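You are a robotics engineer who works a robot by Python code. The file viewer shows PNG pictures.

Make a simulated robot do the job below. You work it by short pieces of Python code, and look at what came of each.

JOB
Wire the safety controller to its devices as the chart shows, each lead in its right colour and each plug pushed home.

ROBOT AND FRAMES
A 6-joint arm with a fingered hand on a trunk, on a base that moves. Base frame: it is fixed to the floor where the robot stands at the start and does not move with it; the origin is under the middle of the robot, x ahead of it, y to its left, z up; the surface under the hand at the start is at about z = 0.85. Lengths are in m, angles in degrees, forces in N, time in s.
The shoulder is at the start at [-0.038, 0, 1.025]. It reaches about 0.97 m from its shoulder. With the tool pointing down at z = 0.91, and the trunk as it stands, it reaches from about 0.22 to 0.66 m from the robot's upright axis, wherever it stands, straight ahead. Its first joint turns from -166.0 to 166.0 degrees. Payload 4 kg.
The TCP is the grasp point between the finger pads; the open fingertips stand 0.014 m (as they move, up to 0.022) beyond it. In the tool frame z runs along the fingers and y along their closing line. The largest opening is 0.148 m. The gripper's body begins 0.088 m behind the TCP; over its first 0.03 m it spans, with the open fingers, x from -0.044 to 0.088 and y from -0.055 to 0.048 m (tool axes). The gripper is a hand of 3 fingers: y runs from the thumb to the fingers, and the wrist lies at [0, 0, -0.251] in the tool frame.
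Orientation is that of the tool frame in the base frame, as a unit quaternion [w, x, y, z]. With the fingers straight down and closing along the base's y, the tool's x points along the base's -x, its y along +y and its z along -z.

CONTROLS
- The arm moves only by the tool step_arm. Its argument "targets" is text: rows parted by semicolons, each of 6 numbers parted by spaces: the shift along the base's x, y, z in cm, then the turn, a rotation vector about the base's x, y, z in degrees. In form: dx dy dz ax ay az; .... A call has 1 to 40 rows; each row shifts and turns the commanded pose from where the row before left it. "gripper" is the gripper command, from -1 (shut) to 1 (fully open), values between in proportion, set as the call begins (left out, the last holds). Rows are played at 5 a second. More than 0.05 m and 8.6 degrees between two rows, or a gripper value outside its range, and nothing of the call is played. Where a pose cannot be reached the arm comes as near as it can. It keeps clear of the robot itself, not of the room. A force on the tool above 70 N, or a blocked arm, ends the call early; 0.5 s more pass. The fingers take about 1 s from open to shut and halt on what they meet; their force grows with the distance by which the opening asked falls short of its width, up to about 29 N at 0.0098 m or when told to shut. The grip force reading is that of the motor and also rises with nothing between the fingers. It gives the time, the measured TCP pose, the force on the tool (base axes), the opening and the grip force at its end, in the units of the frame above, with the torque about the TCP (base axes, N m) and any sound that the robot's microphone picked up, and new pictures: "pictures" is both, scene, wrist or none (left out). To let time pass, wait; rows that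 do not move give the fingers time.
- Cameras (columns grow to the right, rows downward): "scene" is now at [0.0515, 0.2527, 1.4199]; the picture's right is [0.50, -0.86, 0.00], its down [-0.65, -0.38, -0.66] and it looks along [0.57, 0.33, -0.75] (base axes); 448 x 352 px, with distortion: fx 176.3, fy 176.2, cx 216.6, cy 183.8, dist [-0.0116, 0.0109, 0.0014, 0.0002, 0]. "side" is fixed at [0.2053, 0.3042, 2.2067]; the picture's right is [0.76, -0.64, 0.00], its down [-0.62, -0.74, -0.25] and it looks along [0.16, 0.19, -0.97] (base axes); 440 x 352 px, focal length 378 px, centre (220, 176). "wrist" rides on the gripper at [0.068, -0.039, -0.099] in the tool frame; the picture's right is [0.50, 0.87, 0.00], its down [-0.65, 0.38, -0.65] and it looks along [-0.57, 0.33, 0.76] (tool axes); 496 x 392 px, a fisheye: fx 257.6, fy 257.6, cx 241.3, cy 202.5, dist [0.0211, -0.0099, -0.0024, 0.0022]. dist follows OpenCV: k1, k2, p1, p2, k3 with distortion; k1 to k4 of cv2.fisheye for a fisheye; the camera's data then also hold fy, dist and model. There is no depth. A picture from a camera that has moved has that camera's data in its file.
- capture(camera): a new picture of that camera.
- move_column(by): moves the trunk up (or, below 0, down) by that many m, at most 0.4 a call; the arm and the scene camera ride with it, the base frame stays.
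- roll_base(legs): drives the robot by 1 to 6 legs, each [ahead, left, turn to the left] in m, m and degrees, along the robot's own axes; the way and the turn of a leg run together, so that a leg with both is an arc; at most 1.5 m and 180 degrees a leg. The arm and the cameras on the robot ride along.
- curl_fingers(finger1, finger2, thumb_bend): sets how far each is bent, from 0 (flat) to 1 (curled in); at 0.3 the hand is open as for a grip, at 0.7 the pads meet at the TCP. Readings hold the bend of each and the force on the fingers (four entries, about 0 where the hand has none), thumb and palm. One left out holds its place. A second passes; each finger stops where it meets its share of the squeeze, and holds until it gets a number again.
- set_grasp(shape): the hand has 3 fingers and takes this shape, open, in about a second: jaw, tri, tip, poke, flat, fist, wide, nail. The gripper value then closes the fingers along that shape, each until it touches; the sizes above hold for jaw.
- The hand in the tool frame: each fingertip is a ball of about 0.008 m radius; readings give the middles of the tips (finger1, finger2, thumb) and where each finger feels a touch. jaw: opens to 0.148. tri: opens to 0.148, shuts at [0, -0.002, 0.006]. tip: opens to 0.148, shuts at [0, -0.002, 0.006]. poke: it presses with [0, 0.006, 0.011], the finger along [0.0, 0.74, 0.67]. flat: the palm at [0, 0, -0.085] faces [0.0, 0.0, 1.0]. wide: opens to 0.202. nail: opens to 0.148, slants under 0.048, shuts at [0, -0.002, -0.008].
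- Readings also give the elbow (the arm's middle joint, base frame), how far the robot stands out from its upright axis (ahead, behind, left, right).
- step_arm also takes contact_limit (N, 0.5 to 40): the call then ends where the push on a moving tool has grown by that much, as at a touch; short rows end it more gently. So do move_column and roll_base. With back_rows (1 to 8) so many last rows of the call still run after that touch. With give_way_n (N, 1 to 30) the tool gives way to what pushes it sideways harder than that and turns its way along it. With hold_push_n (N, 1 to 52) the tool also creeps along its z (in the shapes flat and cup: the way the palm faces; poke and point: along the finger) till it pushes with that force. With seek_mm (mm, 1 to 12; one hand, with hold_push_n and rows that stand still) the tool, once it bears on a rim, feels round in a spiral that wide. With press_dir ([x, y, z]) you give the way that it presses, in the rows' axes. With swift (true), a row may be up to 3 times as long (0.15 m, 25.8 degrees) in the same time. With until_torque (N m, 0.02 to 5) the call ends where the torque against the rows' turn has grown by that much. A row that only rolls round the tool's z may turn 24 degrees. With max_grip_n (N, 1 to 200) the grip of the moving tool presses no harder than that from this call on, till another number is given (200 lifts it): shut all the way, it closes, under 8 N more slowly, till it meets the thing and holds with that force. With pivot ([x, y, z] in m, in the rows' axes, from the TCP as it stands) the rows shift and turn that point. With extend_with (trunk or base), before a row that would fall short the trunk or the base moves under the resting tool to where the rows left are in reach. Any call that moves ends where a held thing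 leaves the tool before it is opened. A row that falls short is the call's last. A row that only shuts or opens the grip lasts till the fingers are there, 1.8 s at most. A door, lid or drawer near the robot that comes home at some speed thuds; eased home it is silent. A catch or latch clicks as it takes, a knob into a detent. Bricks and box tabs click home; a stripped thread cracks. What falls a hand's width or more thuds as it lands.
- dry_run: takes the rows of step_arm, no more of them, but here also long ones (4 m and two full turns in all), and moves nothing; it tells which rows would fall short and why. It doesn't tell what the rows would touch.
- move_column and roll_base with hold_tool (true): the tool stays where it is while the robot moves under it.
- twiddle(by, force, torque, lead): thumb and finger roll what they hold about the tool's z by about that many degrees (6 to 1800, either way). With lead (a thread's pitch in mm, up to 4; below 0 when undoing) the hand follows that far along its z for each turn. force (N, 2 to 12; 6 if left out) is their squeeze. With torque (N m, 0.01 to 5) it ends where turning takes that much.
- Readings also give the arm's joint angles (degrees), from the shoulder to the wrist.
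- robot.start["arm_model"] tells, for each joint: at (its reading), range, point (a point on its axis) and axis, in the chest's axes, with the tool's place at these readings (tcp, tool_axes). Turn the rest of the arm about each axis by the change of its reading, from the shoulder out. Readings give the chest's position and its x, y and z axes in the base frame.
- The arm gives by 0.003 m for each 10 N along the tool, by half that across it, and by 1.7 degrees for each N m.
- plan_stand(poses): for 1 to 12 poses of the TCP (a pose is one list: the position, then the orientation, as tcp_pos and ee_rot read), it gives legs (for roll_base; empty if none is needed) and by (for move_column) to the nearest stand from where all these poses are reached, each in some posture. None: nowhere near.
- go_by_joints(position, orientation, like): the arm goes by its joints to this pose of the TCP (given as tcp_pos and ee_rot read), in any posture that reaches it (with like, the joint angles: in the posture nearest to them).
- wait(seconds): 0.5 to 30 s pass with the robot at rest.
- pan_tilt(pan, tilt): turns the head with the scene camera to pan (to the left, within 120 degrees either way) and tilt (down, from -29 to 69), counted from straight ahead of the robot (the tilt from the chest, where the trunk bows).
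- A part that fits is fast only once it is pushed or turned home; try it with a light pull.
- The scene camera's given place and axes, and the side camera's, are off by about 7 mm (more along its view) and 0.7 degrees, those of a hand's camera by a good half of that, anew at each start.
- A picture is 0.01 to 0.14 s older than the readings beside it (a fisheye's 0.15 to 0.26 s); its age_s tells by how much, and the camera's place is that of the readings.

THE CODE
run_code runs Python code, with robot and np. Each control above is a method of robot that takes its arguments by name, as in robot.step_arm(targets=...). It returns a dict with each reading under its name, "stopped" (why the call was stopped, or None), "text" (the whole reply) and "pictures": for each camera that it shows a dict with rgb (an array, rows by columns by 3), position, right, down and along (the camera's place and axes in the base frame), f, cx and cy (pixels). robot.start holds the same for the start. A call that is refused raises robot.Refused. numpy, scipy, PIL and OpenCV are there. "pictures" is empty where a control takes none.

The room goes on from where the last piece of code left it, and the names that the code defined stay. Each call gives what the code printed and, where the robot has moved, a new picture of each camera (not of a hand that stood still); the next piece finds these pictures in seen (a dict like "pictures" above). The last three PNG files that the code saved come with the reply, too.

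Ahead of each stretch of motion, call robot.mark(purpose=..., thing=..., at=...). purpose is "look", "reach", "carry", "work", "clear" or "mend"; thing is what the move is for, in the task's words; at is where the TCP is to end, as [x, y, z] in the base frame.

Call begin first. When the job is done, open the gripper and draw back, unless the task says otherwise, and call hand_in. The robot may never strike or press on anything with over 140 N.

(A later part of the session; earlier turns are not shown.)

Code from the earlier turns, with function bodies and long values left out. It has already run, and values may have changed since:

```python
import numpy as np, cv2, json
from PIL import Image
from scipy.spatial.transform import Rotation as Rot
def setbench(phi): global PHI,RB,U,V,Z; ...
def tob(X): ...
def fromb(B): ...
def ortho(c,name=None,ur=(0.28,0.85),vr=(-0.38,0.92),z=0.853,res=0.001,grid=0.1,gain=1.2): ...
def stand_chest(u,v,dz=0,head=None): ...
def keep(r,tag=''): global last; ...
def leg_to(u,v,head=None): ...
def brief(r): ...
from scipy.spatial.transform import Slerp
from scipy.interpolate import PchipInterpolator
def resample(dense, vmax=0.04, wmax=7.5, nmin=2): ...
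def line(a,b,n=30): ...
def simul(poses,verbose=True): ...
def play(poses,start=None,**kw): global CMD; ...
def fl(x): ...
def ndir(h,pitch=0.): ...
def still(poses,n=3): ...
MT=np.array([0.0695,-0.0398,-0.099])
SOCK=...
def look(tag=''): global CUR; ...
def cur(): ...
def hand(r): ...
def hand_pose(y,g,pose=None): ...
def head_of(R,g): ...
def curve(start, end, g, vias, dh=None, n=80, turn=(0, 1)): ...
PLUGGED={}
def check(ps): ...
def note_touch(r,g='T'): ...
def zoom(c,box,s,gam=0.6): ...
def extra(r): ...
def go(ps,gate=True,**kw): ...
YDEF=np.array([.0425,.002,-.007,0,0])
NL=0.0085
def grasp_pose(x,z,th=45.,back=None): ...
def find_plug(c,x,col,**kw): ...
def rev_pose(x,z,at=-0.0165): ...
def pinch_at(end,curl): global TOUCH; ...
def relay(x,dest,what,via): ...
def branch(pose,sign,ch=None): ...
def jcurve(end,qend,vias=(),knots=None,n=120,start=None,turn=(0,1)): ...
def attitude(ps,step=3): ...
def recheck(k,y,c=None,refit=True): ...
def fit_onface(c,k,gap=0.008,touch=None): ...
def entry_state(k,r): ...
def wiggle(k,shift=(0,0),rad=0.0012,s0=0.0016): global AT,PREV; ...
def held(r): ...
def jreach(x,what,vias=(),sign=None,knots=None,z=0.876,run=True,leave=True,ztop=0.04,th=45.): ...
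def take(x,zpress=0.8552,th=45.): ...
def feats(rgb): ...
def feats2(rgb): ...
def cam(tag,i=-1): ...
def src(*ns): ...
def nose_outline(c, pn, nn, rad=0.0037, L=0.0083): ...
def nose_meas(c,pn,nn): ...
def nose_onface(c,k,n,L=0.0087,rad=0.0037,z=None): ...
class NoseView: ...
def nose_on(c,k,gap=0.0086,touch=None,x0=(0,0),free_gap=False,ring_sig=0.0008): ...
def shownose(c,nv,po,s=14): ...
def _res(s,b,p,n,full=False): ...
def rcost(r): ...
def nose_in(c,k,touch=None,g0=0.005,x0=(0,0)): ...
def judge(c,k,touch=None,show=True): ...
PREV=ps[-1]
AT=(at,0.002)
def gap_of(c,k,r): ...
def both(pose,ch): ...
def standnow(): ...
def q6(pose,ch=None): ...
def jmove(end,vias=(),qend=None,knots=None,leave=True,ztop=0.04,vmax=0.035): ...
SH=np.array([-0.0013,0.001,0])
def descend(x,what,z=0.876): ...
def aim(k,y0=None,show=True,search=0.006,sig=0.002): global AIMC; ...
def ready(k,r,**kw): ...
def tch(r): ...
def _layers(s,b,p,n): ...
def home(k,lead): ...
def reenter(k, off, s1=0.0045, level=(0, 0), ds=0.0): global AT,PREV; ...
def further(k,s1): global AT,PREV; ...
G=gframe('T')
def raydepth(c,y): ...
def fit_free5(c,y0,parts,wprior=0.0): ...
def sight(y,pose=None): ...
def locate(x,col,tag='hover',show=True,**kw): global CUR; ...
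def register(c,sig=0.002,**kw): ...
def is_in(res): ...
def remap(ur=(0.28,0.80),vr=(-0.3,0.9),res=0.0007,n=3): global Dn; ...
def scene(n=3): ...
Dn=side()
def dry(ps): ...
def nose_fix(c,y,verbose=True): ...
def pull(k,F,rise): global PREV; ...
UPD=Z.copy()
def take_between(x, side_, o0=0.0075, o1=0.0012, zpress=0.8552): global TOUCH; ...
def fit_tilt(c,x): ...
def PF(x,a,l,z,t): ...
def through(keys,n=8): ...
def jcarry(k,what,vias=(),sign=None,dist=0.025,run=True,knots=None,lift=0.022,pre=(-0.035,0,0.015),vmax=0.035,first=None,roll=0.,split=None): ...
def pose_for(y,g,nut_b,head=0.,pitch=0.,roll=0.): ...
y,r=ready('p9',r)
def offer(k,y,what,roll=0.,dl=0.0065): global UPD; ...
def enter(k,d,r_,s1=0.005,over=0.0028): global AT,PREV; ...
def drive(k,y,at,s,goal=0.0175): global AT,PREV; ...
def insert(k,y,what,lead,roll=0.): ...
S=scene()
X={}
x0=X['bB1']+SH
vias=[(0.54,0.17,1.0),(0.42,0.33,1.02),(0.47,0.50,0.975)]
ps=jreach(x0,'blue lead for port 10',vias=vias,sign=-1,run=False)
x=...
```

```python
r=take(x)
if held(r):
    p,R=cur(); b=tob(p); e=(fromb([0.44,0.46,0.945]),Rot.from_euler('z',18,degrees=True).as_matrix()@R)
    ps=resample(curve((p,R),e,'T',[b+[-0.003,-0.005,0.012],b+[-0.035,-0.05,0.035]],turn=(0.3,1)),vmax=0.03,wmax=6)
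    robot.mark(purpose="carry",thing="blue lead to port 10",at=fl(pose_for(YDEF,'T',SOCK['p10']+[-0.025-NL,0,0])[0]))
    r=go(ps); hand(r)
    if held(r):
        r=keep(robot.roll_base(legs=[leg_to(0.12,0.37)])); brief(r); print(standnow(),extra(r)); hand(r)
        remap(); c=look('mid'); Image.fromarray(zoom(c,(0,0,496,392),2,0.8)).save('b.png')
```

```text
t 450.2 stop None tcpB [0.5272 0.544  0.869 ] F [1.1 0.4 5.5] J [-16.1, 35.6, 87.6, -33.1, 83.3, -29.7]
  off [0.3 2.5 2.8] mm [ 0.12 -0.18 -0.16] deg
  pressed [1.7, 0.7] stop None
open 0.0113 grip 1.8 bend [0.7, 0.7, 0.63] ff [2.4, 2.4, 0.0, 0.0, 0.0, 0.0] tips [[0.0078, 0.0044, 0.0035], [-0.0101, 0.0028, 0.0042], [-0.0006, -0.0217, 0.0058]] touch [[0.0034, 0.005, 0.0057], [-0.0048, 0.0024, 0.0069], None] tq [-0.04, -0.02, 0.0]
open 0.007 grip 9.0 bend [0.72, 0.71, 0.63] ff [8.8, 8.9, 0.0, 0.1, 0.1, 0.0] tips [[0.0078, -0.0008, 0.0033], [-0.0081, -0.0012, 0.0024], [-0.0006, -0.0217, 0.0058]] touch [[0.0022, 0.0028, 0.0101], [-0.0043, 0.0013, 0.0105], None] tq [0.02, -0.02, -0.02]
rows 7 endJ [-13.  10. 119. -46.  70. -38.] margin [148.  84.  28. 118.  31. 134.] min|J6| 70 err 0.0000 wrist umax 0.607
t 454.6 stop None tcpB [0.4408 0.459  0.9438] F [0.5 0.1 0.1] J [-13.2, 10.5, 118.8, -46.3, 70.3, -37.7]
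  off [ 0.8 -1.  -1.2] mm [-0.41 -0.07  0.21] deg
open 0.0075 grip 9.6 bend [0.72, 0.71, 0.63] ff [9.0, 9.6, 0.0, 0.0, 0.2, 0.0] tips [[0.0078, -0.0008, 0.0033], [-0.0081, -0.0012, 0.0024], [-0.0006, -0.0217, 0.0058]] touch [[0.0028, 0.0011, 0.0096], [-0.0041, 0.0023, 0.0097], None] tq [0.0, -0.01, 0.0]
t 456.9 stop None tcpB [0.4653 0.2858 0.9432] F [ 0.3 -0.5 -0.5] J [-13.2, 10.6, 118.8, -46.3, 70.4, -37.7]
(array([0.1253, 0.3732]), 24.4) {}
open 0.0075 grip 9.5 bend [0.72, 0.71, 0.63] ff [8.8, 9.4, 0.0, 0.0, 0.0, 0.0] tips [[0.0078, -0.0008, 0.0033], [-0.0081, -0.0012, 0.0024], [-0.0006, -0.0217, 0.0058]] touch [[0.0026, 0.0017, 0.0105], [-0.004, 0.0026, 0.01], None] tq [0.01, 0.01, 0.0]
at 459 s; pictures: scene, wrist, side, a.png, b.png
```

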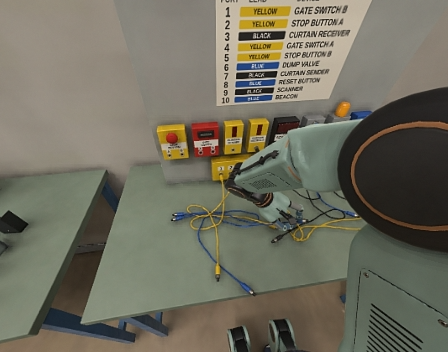

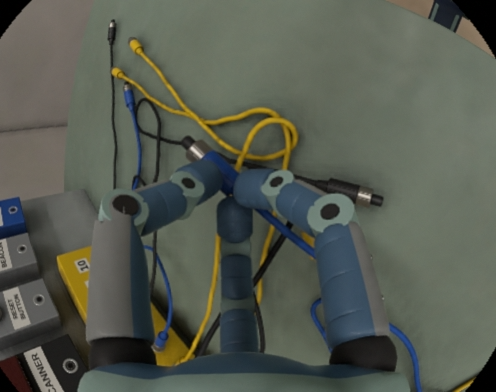

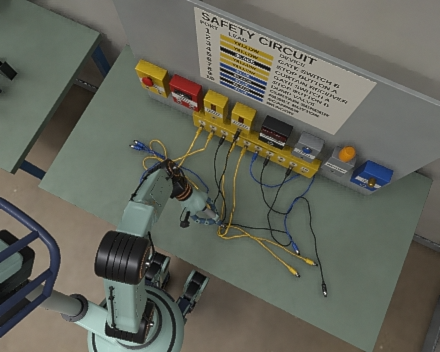

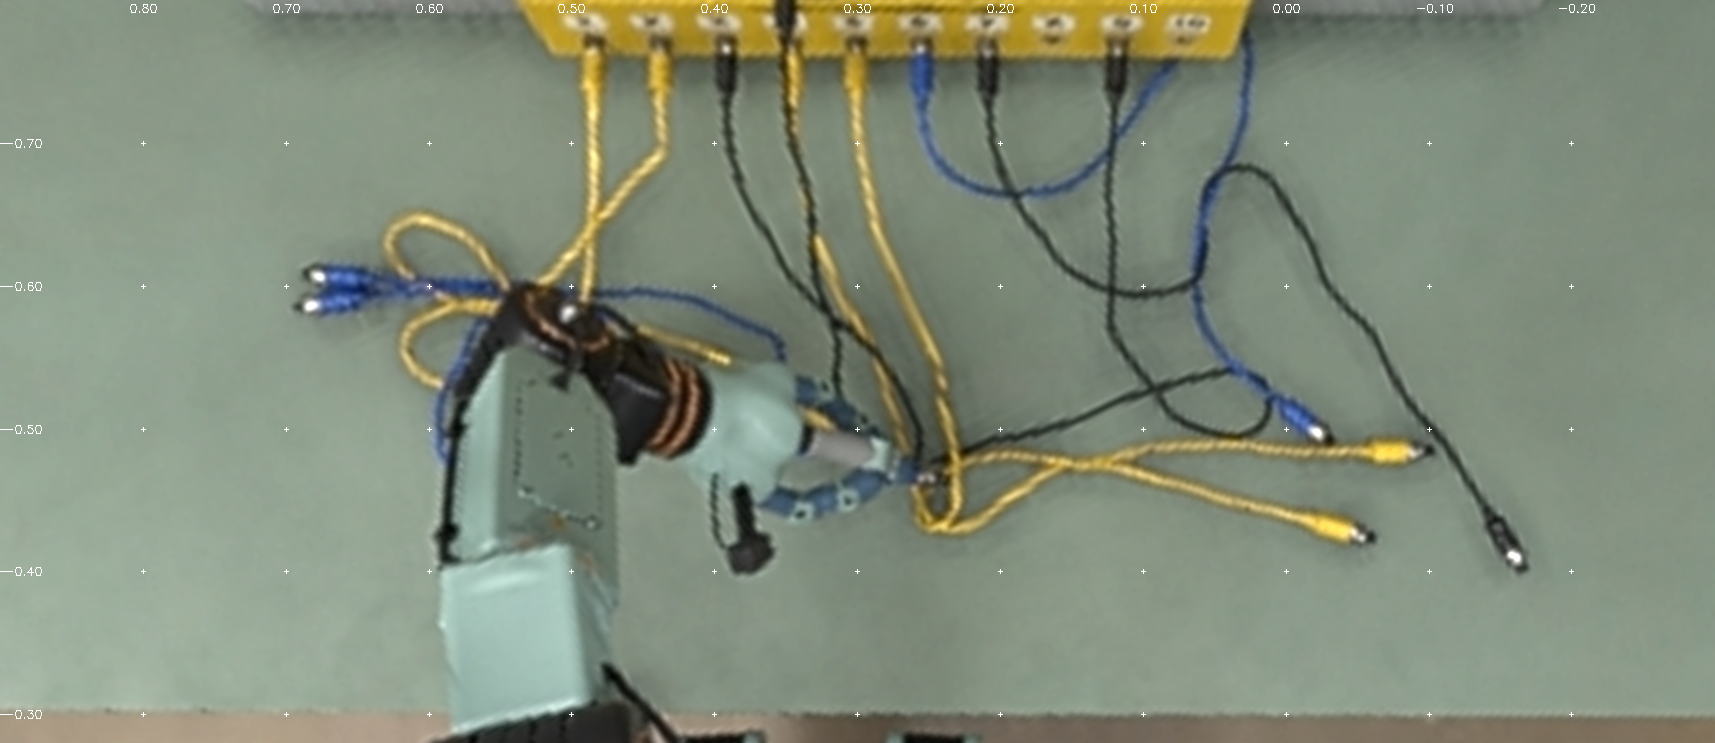

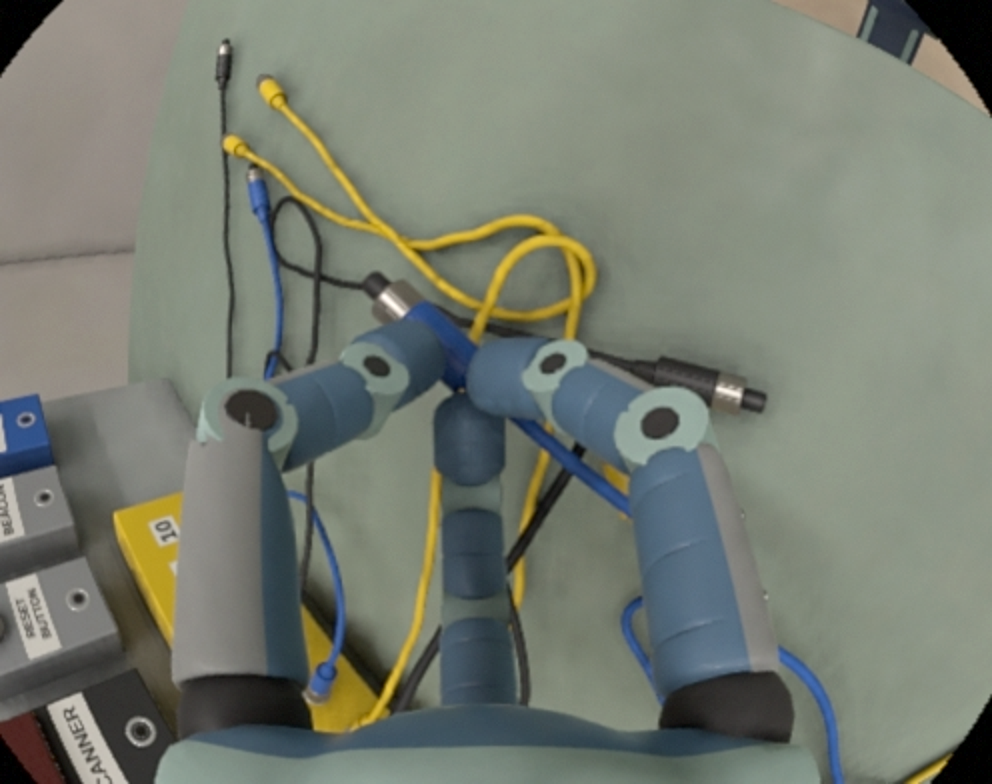

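```python
S=scene(5); ortho(S,'a.png',ur=(0.26,0.72),vr=(0.25,0.8),z=0.855,res=0.0005,gain=1.35,grid=0.05)
c=look('mid'); o=register(c,search=0.012,sig=0.006)
```

```text
panel shift [-1.5  2.   0.1] {'scan': 0.0}
at 465 s; pictures: a.png
```

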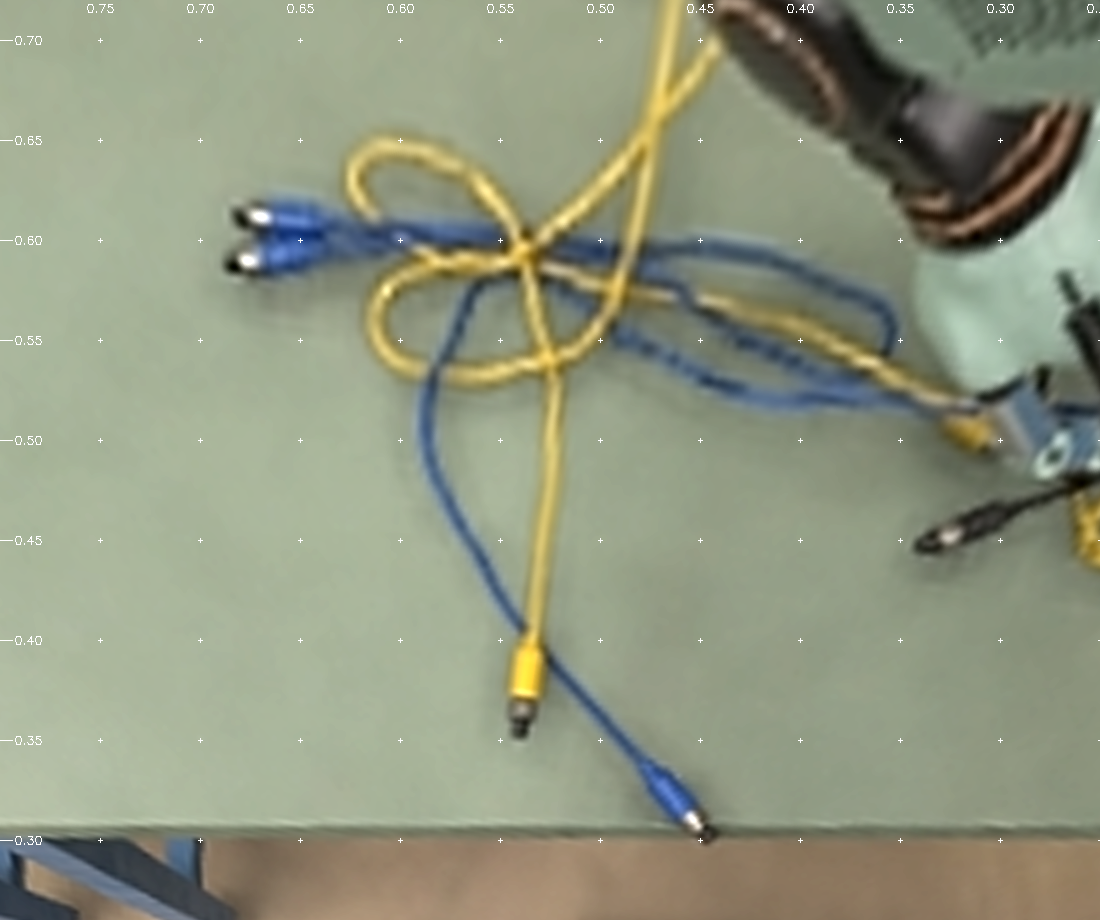

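```python
p,R=cur(); e=(fromb([0.385,-0.19,0.935]),R)
ps=resample(curve((p,R),e,'T',[(0.42,0.12,0.945)]),vmax=0.028,wmax=6); simul(ps)
robot.mark(purpose="carry",thing="blue lead to port 10",at=fl(e[0]))
if dry(ps):
    r=go(still(ps,1),contact_limit=None) if False else go(still(ps,1)); hand(r)
    remap(); S=scene(5); ortho(S,'b.png',ur=(0.26,0.72),vr=(0.15,0.8),z=0.855,res=0.0005,gain=1.35,grid=0.05)
```

```text
rows 19 endJ [ 51.  26. 101. -60.  30. -79.] margin [113.  89.  20.  98.  46.  93.] min|J6| 30 err 0.0000 wrist umax 0.494
  DRY: every row is in reach
rows 20 endJ [ 51.  26. 101. -60.  30. -79.] margin [113.  89.  20.  98.  46.  93.] min|J6| 30 err 0.0000 wrist umax 0.494
t 470.4 stop None tcpB [ 0.383  -0.1905  0.9343] F [ 0.2  0.5 -0.4] J [51.1, 25.5, 100.8, -59.5, 30.2, -79.2]
  off [-2.  -0.5 -0.7] mm [ 0.2  -0.14 -0.19] deg
open 0.0073 grip 9.5 bend [0.72, 0.71, 0.63] ff [8.9, 10.0, 0.1, 0.0, 0.1, 0.0] tips [[0.0078, -0.0008, 0.0033], [-0.0081, -0.0012, 0.0024], [-0.0006, -0.0217, 0.0058]] touch [[0.0015, 0.0034, 0.0095], [-0.004, 0.0018, 0.009], None] tq [-0.01, -0.03, -0.01]
at 474 s; pictures: scene, wrist, side, a.png, b.png
```

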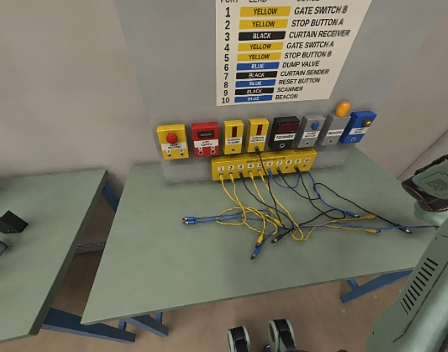

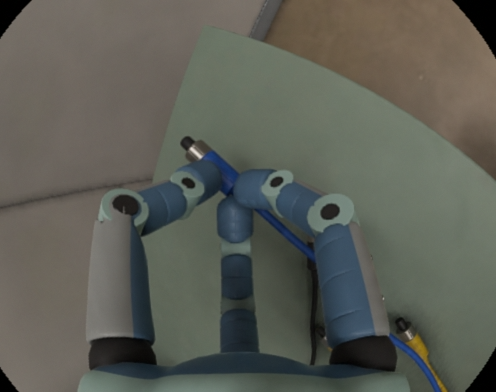

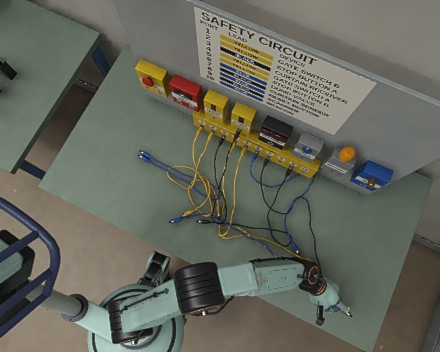

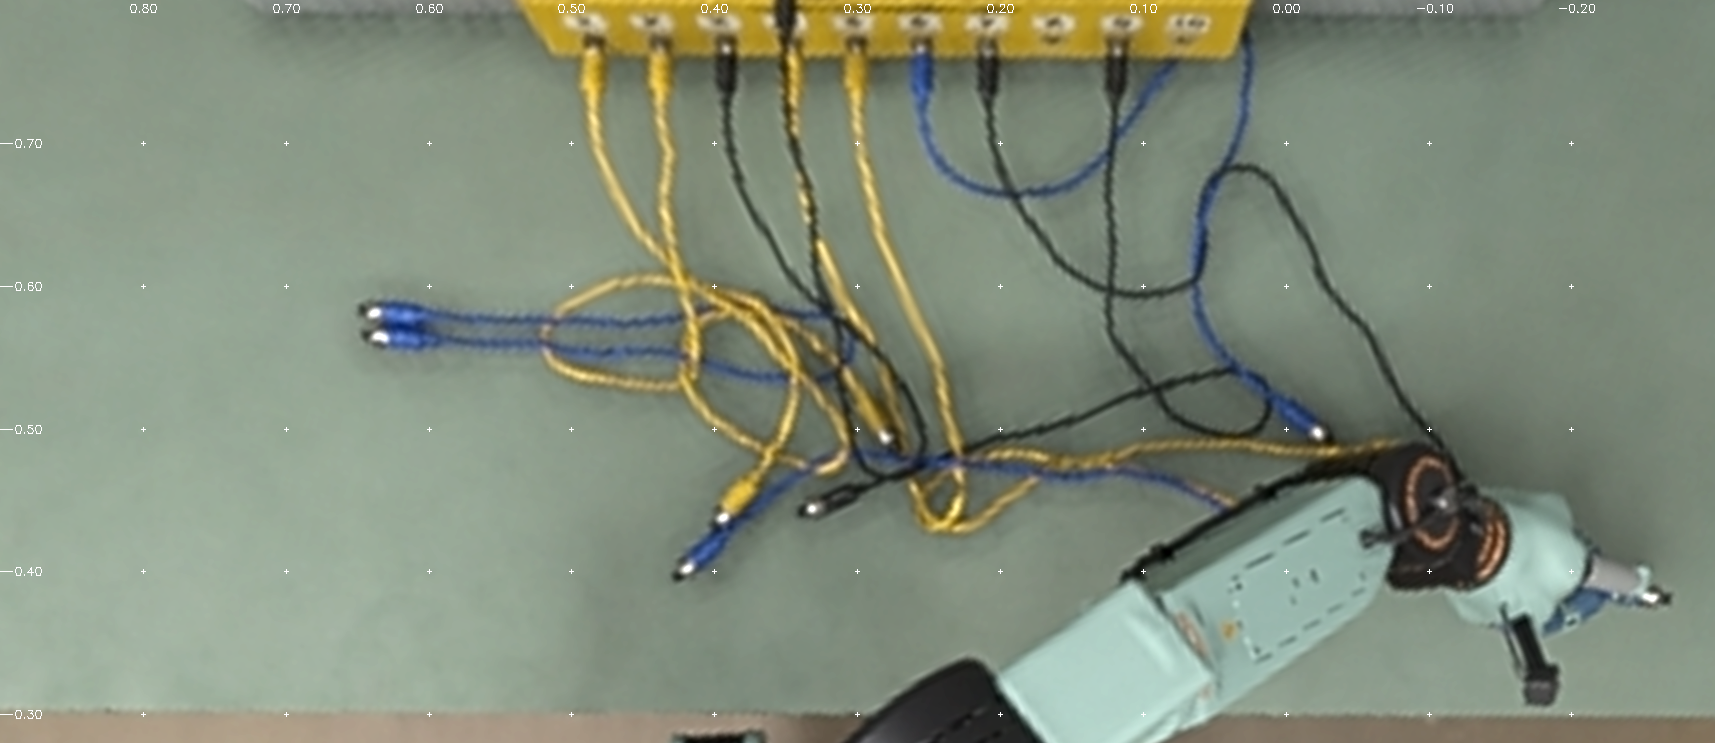

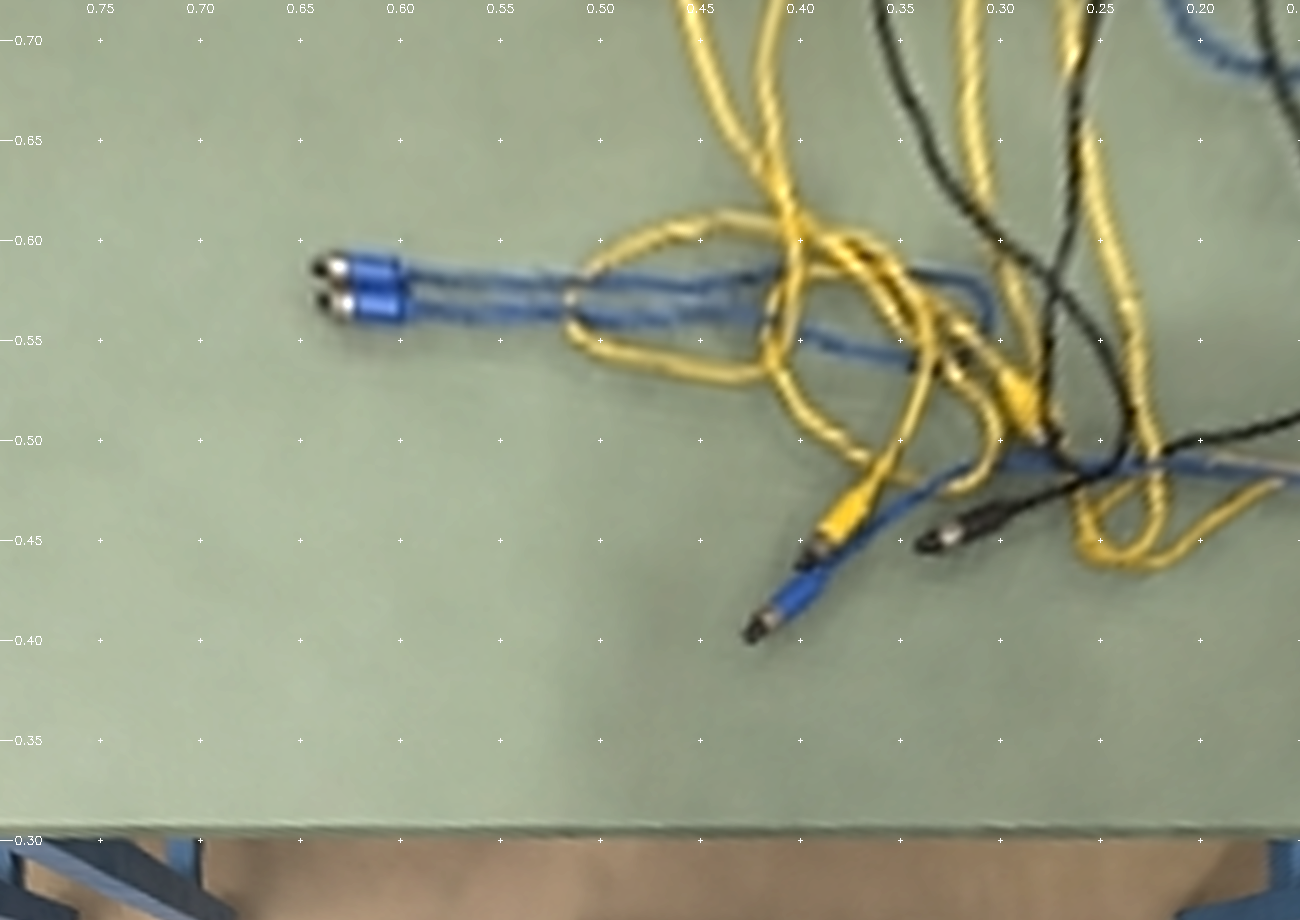

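```python
def att(head,pitch,roll=0.):
    n=ndir(head,pitch); l2=np.cross(Z,ndir(head)); return Rot.from_rotvec(n*np.radians(roll)).as_matrix()@np.c_[n,l2,np.cross(n,l2)]@G.T
def spline(keys,n=100):
    # keys: (bench position, R); smooth in position and attitude
    P=np.array([k[0] for k in keys],float); s=np.r_[0,np.cumsum(np.linalg.norm(np.diff(P,axis=0),axis=1)+1e-4)]; s/=s[-1]; f=PchipInterpolator(s,P); sl=Slerp(s,Rot.from_matrix([k[1] for k in keys]))
    return [(fromb(f(t)),sl(t).as_matrix()) for t in np.linspace(0,1,n)]
p,R=cur(); print(head_of(R,'T'))
for hd,pt in((-80,55),(-60,55),(-100,55)):
    keys=[(tob(p),R),((0.40,-0.10,1.17),att(-95,20)),((0.42,0.08,1.37),att((hd-95)/2,42)),((0.43,0.25,1.50),att(hd,pt)),((0.43,0.33,1.56),att(hd,pt))]
    ps=still(resample(spline(keys),vmax=0.035,wmax=6),2); Q,_,_=simul(ps); print(Q[::4].round().tolist()); 
    if dry(ps): break
```

```text
-100.962900088676
rows 28 endJ [ -45.   -9.   77. -117.  118. -112.] margin [113.  63.  37.  47.  -3.  60.] min|J6| 31 err 0.0000 wrist umax 0.420
[[51.0, 24.0, 101.0, -60.0, 31.0, -79.0], [46.0, 9.0, 106.0, -67.0, 39.0, -78.0], [38.0, -4.0, 108.0, -73.0, 49.0, -78.0], [25.0, -14.0, 110.0, -80.0, 63.0, -79.0], [4.0, -20.0, 107.0, -89.0, 82.0, -83.0], [-21.0, -20.0, 99.0, -101.0, 102.0, -92.0], [-43.0, -10.0, 80.0, -115.0, 117.0, -109.0]]
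  DRY: would fall short: row 25, 26 (row 25: joint 5 at its end (1 is at the shoulder); short by 0.012 m and 0.0 degrees; another posture of the arm reaches the last p
rows 28 endJ [ -54.  -20.   89. -115.  107. -109.] margin [110.  53.  33.  49.   8.  63.] min|J6| 31 err 0.0000 wrist umax 0.420
[[51.0, 24.0, 101.0, -60.0, 31.0, -79.0], [46.0, 9.0, 106.0, -67.0, 39.0, -78.0], [39.0, -4.0, 109.0, -73.0, 47.0, -78.0], [27.0, -18.0, 113.0, -81.0, 54.0, -79.0], [7.0, -28.0, 113.0, -90.0, 67.0, -83.0], [-22.0, -31.0, 109.0, -101.0, 85.0, -92.0], [-52.0, -22.0, 92.0, -113.0, 106.0, -107.0]]
  DRY: would fall short: row 25, 26 (row 25: the arm would meet the robot's body; short by 0.03 m and 0.0 degrees; another posture of the arm reaches the last pose; wi
rows 28 endJ [ -35.    3.   61. -123.  126. -119.] margin [113.  71.  39.  41. -11.  53.] min|J6| 31 err 0.0000 wrist umax 0.473
[[51.0, 24.0, 101.0, -60.0, 31.0, -79.0], [46.0, 9.0, 106.0, -67.0, 39.0, -78.0], [38.0, -3.0, 108.0, -72.0, 50.0, -78.0], [23.0, -11.0, 105.0, -79.0, 71.0, -78.0], [4.0, -13.0, 99.0, -88.0, 94.0, -83.0], [-16.0, -9.0, 88.0, -101.0, 114.0, -94.0], [-33.0, 1.0, 65.0, -120.0, 126.0, -116.0]]
  DRY: would fall short: row 22, 23, 24, 25, 26 (row 22: joint 5 at its end (1 is at the shoulder); short by 0.023 m and 1.0 degrees; another posture of the arm reache
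at 479 s; pictures: scene, wrist, side
```

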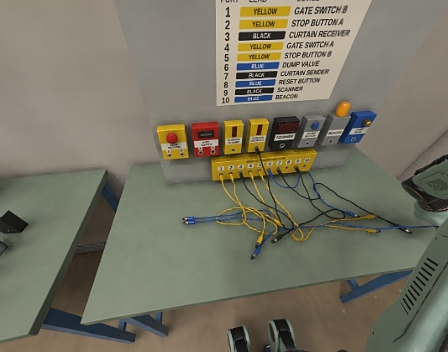

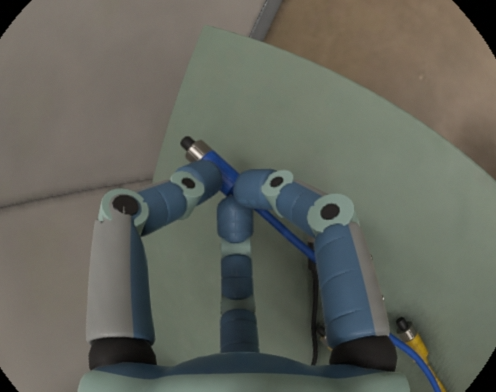

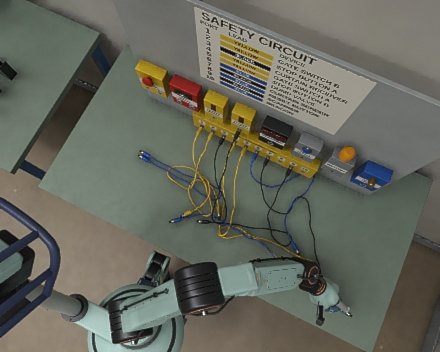

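```python
for e_,hd,pt in(((0.46,0.24,1.56),-70,70),((0.47,0.22,1.56),-60,70),((0.46,0.26,1.56),-60,80)):
    keys=[(tob(p),R),((0.40,-0.11,1.17),att(-92,22)),((0.43,0.05,1.37),att((hd-92)/2,48)),((e_[0]-0.005,e_[1]-0.06,1.49),att(hd,pt-5)),(e_,att(hd,pt))]
    ps=still(resample(spline(keys),vmax=0.035,wmax=6),2); Q,mg,_=simul(ps); print(Q[::4].round().tolist()); 
    if dry(ps) and mg.min()>4: break
```

```text
rows 26 endJ [ -21.  -21.   98. -119.   89.  -93.] margin [113.  59.  33.  45.  26.  79.] min|J6| 31 err 0.0000 wrist umax 0.416
[[51.0, 24.0, 102.0, -61.0, 31.0, -78.0], [47.0, 9.0, 107.0, -71.0, 36.0, -75.0], [40.0, -5.0, 111.0, -80.0, 44.0, -74.0], [27.0, -16.0, 114.0, -90.0, 56.0, -72.0], [10.0, -23.0, 113.0, -101.0, 70.0, -75.0], [-10.0, -25.0, 109.0, -113.0, 82.0, -82.0], [-21.0, -21.0, 98.0, -119.0, 89.0, -93.0]]
  DRY: every row is in reach
at 480 s; pictures: scene, wrist, side
```

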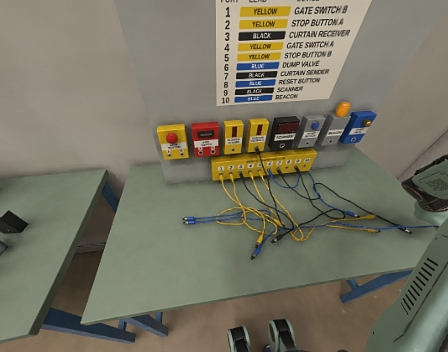

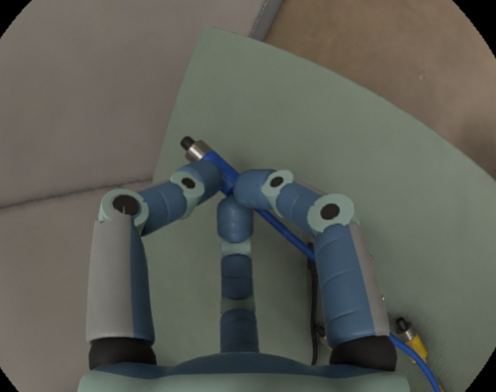

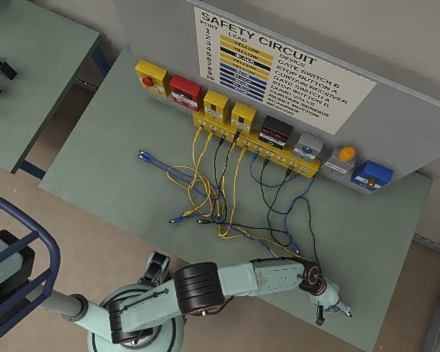

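```python
hd,pt=-70,70
keys=[(tob(p),R),((0.39,-0.11,1.17),att(-92,22)),((0.40,0.05,1.37),att((hd-92)/2,48)),((0.41,0.19,1.485),att(hd,pt-5))]
ps=still(resample(spline(keys),vmax=0.035,wmax=6),3); simul(ps)
ps2=ps+resample(line(ps[-1],(fromb([0.41,0.23,1.565]),att(hd,pt))),vmax=0.02); dry(ps2)
if dry(ps):
    robot.mark(purpose="mend",thing="blue lead caught in a yellow one",at=fl(ps[-1][0]))
    r=go(ps); hand(r)
    S=scene(4); Image.fromarray(zoom(S,(170,110,350,290),6,0.8)).save('a.png'); remap(); Image.fromarray(zoom(S,(170,110,350,290),6,0.8)).save('b.png')
```

```text
rows 24 endJ [ -13.  -32.  116. -113.   85.  -83.] margin [113.  52.  29.  51.  30.  89.] min|J6| 31 err 0.0000 wrist umax 0.415
  DRY: every row is in reach
  DRY: every row is in reach
rows 24 endJ [ -13.  -32.  116. -113.   85.  -83.] margin [113.  52.  29.  51.  30.  89.] min|J6| 31 err 0.0000 wrist umax 0.415
t 484.5 stop None tcpB [0.4119 0.1905 1.4871] F [ 0.5 -0.4 -1.4] J [-13.3, -31.5, 115.2, -113.3, 84.8, -83.8]
  off [1.9 0.5 2.1] mm [-0.23 -0.06 -0.02] deg
open 0.0074 grip 9.2 bend [0.72, 0.71, 0.63] ff [8.4, 9.9, 0.0, 0.0, 0.2, 0.1] tips [[0.0069, 0.0014, 0.0031], [-0.0081, -0.0012, 0.0024], [-0.0006, -0.0217, 0.0058]] touch [[0.0024, 0.0021, 0.0098], [-0.004, 0.002, 0.0091], None] tq [0.01, -0.02, -0.01]
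at 486 s; pictures: scene, wrist, side, a.png, b.png
```

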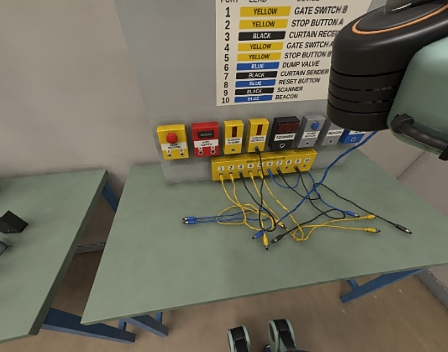

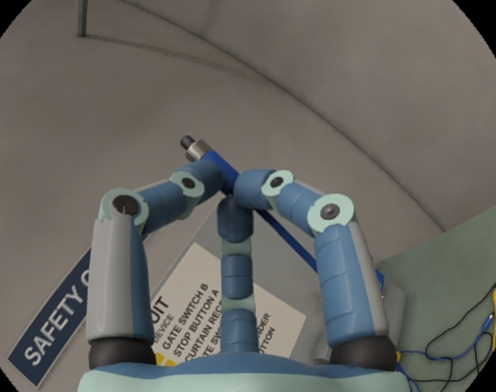

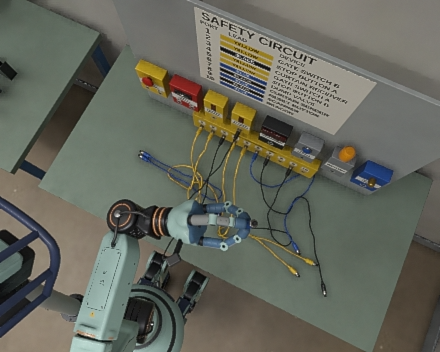

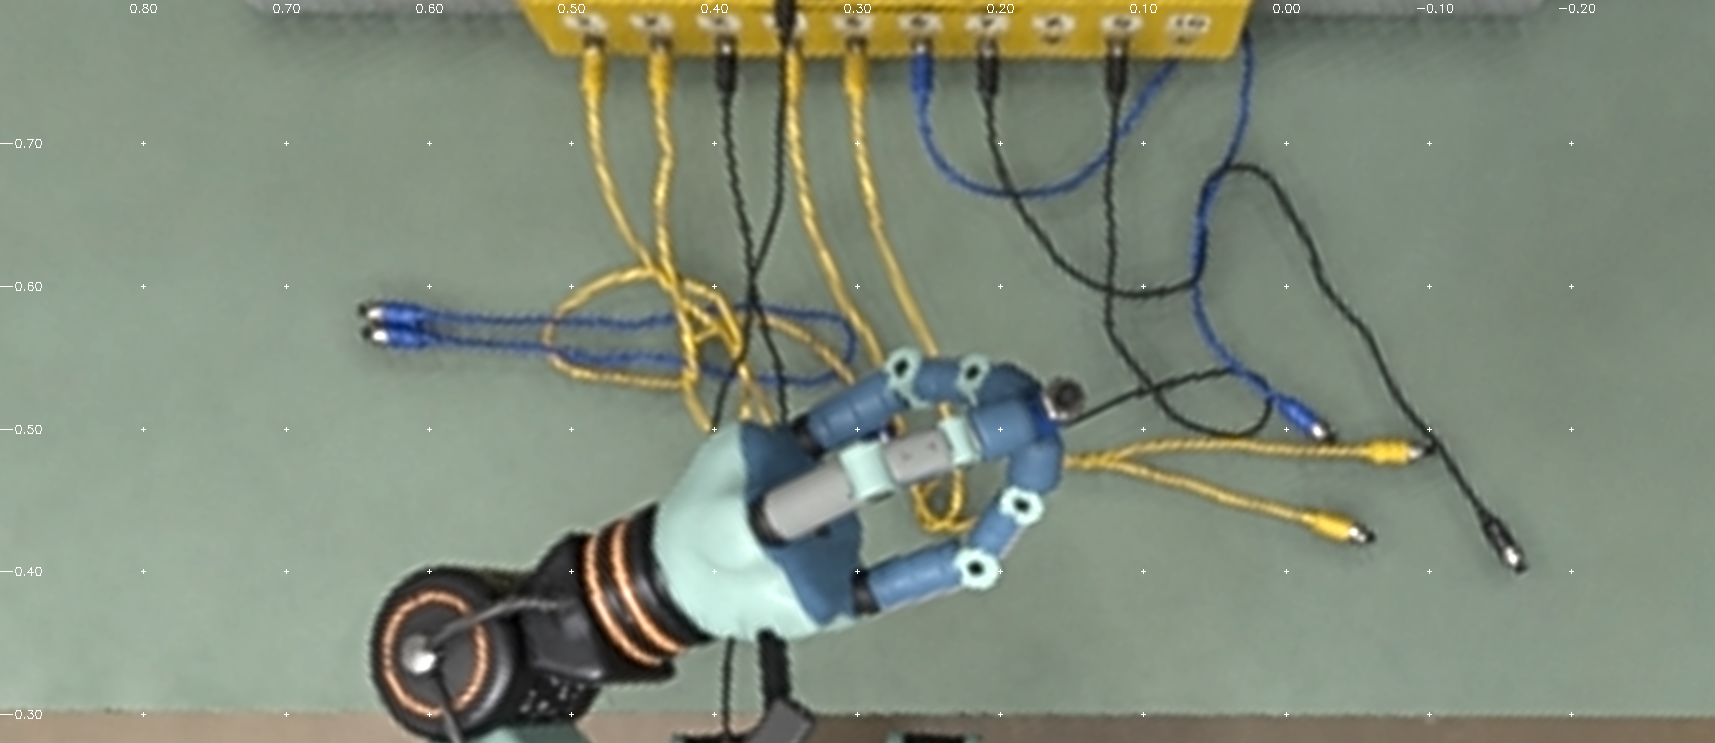

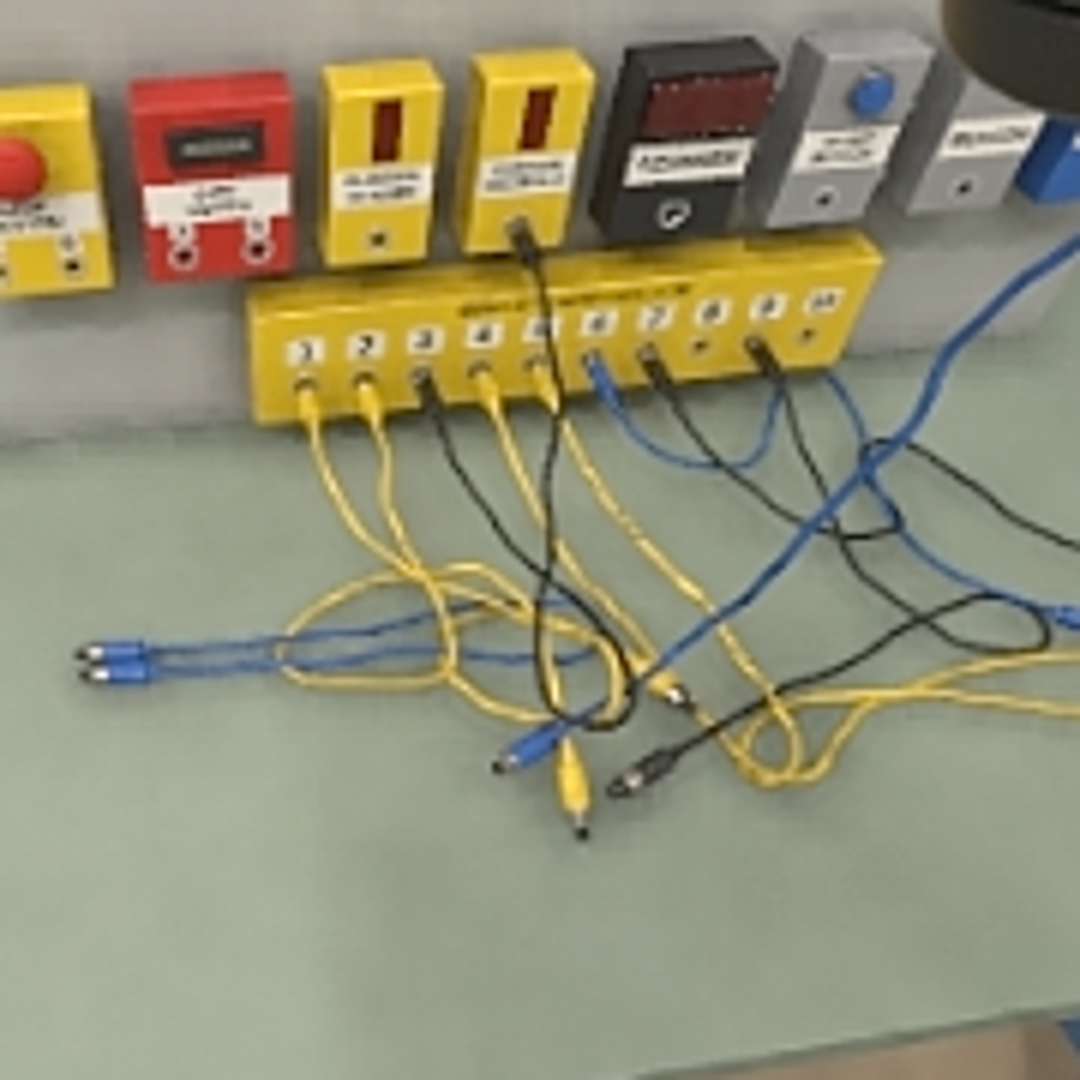

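```python
e=(fromb([0.41,0.215,1.59]),att(-70,72)); ps=still(resample(line(cur(),e),vmax=0.015),6)
robot.mark(purpose="mend",thing="blue lead caught in a yellow one",at=fl(e[0]))
if dry(ps):
    r=go(ps); hand(r); print(r.get('mean force'))
    S=scene(4); Image.fromarray(zoom(S,(170,110,350,290),6,0.8)).save('b.png')
```

```text
DRY: every row is in reach
rows 15 endJ [ -19.  -29.  101. -120.   84.  -96.] margin [145.  53.  33.  44.  30.  76.] min|J6| 84 err 0.0000 wrist umax 0.334
t 488.8 stop None tcpB [0.4093 0.2145 1.5886] F [-0.   0.4 -0.3] J [-18.8, -28.9, 100.8, -119.8, 84.6, -96.2]
  off [-0.7 -0.5 -1.4] mm [ 0.31  0.21 -0.22] deg
open 0.0077 grip 9.1 bend [0.72, 0.71, 0.63] ff [8.6, 10.0, 0.1, 0.1, 0.0, 0.1] tips [[0.0069, 0.0014, 0.0031], [-0.0081, -0.0012, 0.0024], [-0.0006, -0.0217, 0.0058]] touch [[0.001, 0.0029, 0.0104], [-0.0044, 0.0021, 0.0091], None] tq [0.0, 0.0, 0.03]
[-0.09, 0.38, -0.97]
at 489 s; pictures: scene, wrist, side, b.png
```

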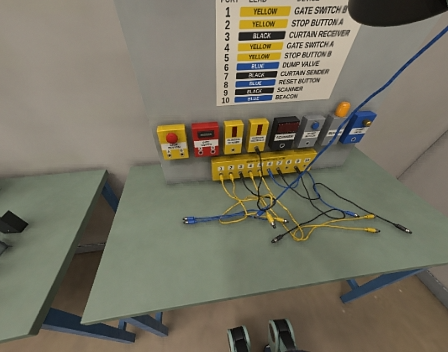

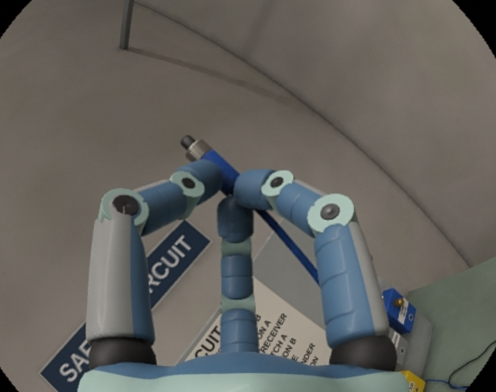

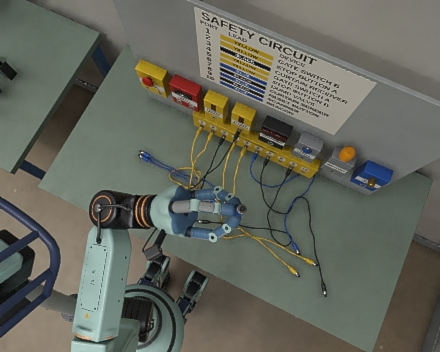

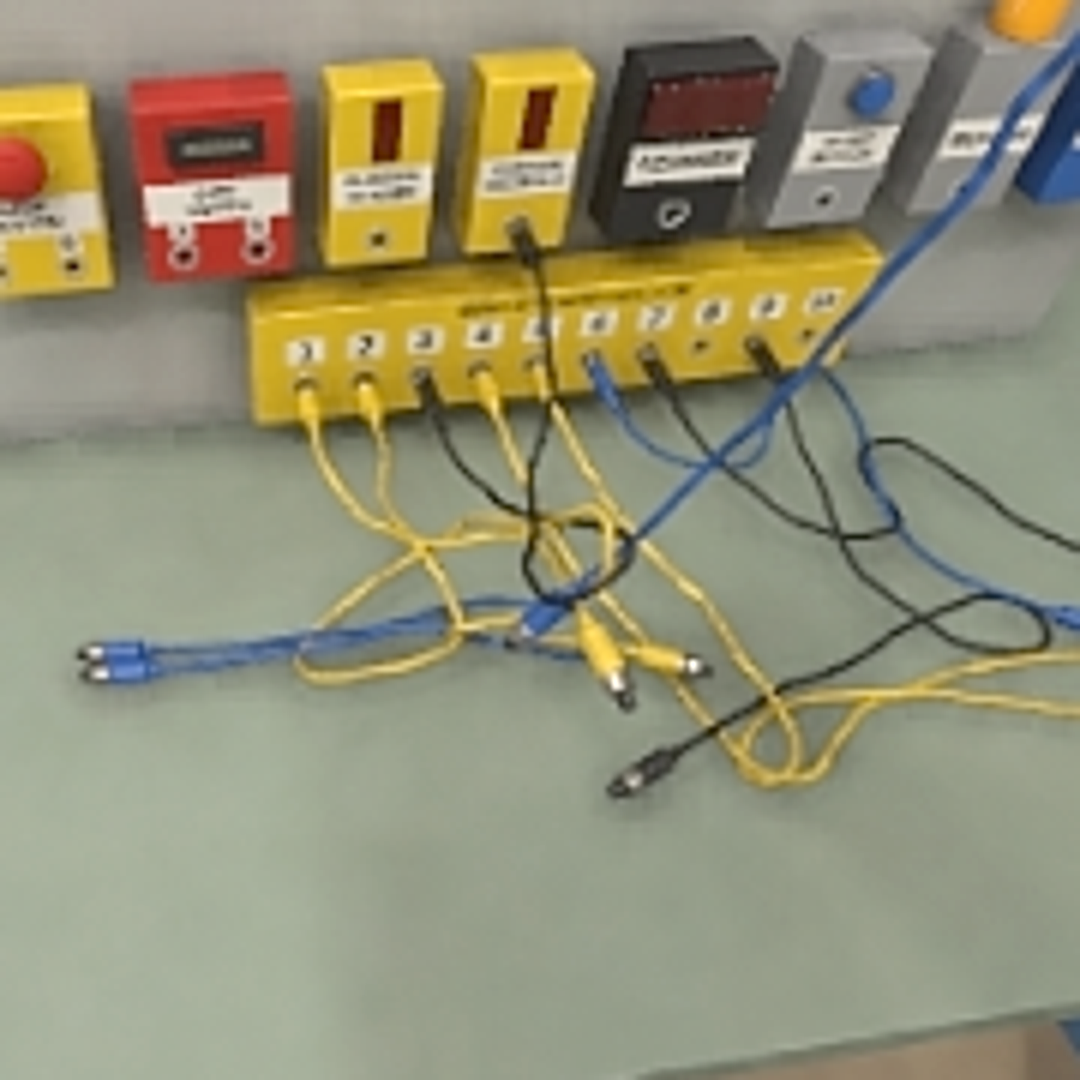

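```python
for e_,hd,pt in(((0.49,0.29,1.69),-60,82),((0.48,0.26,1.69),-65,80),((0.46,0.24,1.68),-70,78)):
    e=(fromb(e_),att(hd,pt)); ps=still(resample(line(cur(),e),vmax=0.015),6); Q,mg,er=simul(ps)
    if dry(ps) and mg.min()>4: break
robot.mark(purpose="mend",thing="blue lead caught in a yellow one",at=fl(e[0]))
r=go(ps); hand(r); print(r.get('mean force'))
S=scene(4); Image.fromarray(zoom(S,(170,110,350,290),6,0.8)).save('b.png')
```

```text
rows 18 endJ [ -25.  -16.   79. -129.   74. -100.] margin [139.  56.  47.  35.  30.  72.] min|J6| 74 err 0.0000 wrist umax 0.390
  DRY: every row is in reach
rows 18 endJ [ -25.  -16.   79. -129.   74. -100.] margin [139.  56.  47.  35.  30.  72.] min|J6| 74 err 0.0000 wrist umax 0.390
t 492.5 stop None tcpB [0.4886 0.2886 1.6907] F [ 0.2  1.  -1.3] J [-24.4, -16.3, 79.1, -129.2, 73.6, -99.5]
  off [-1.4 -1.4  0.7] mm [-0.14 -0.05  0.2 ] deg
open 0.0077 grip 9.5 bend [0.72, 0.71, 0.63] ff [8.6, 10.1, 0.0, 0.1, 0.0, 0.0] tips [[0.0069, 0.0014, 0.0031], [-0.0081, -0.0012, 0.0024], [-0.0006, -0.0217, 0.0058]] touch [[0.0026, 0.0033, 0.0098], [-0.0042, 0.0037, 0.0087], None] tq [0.01, 0.0, 0.01]
[0.31, 0.25, -1.55]
at 494 s; pictures: scene, wrist, side, b.png
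```

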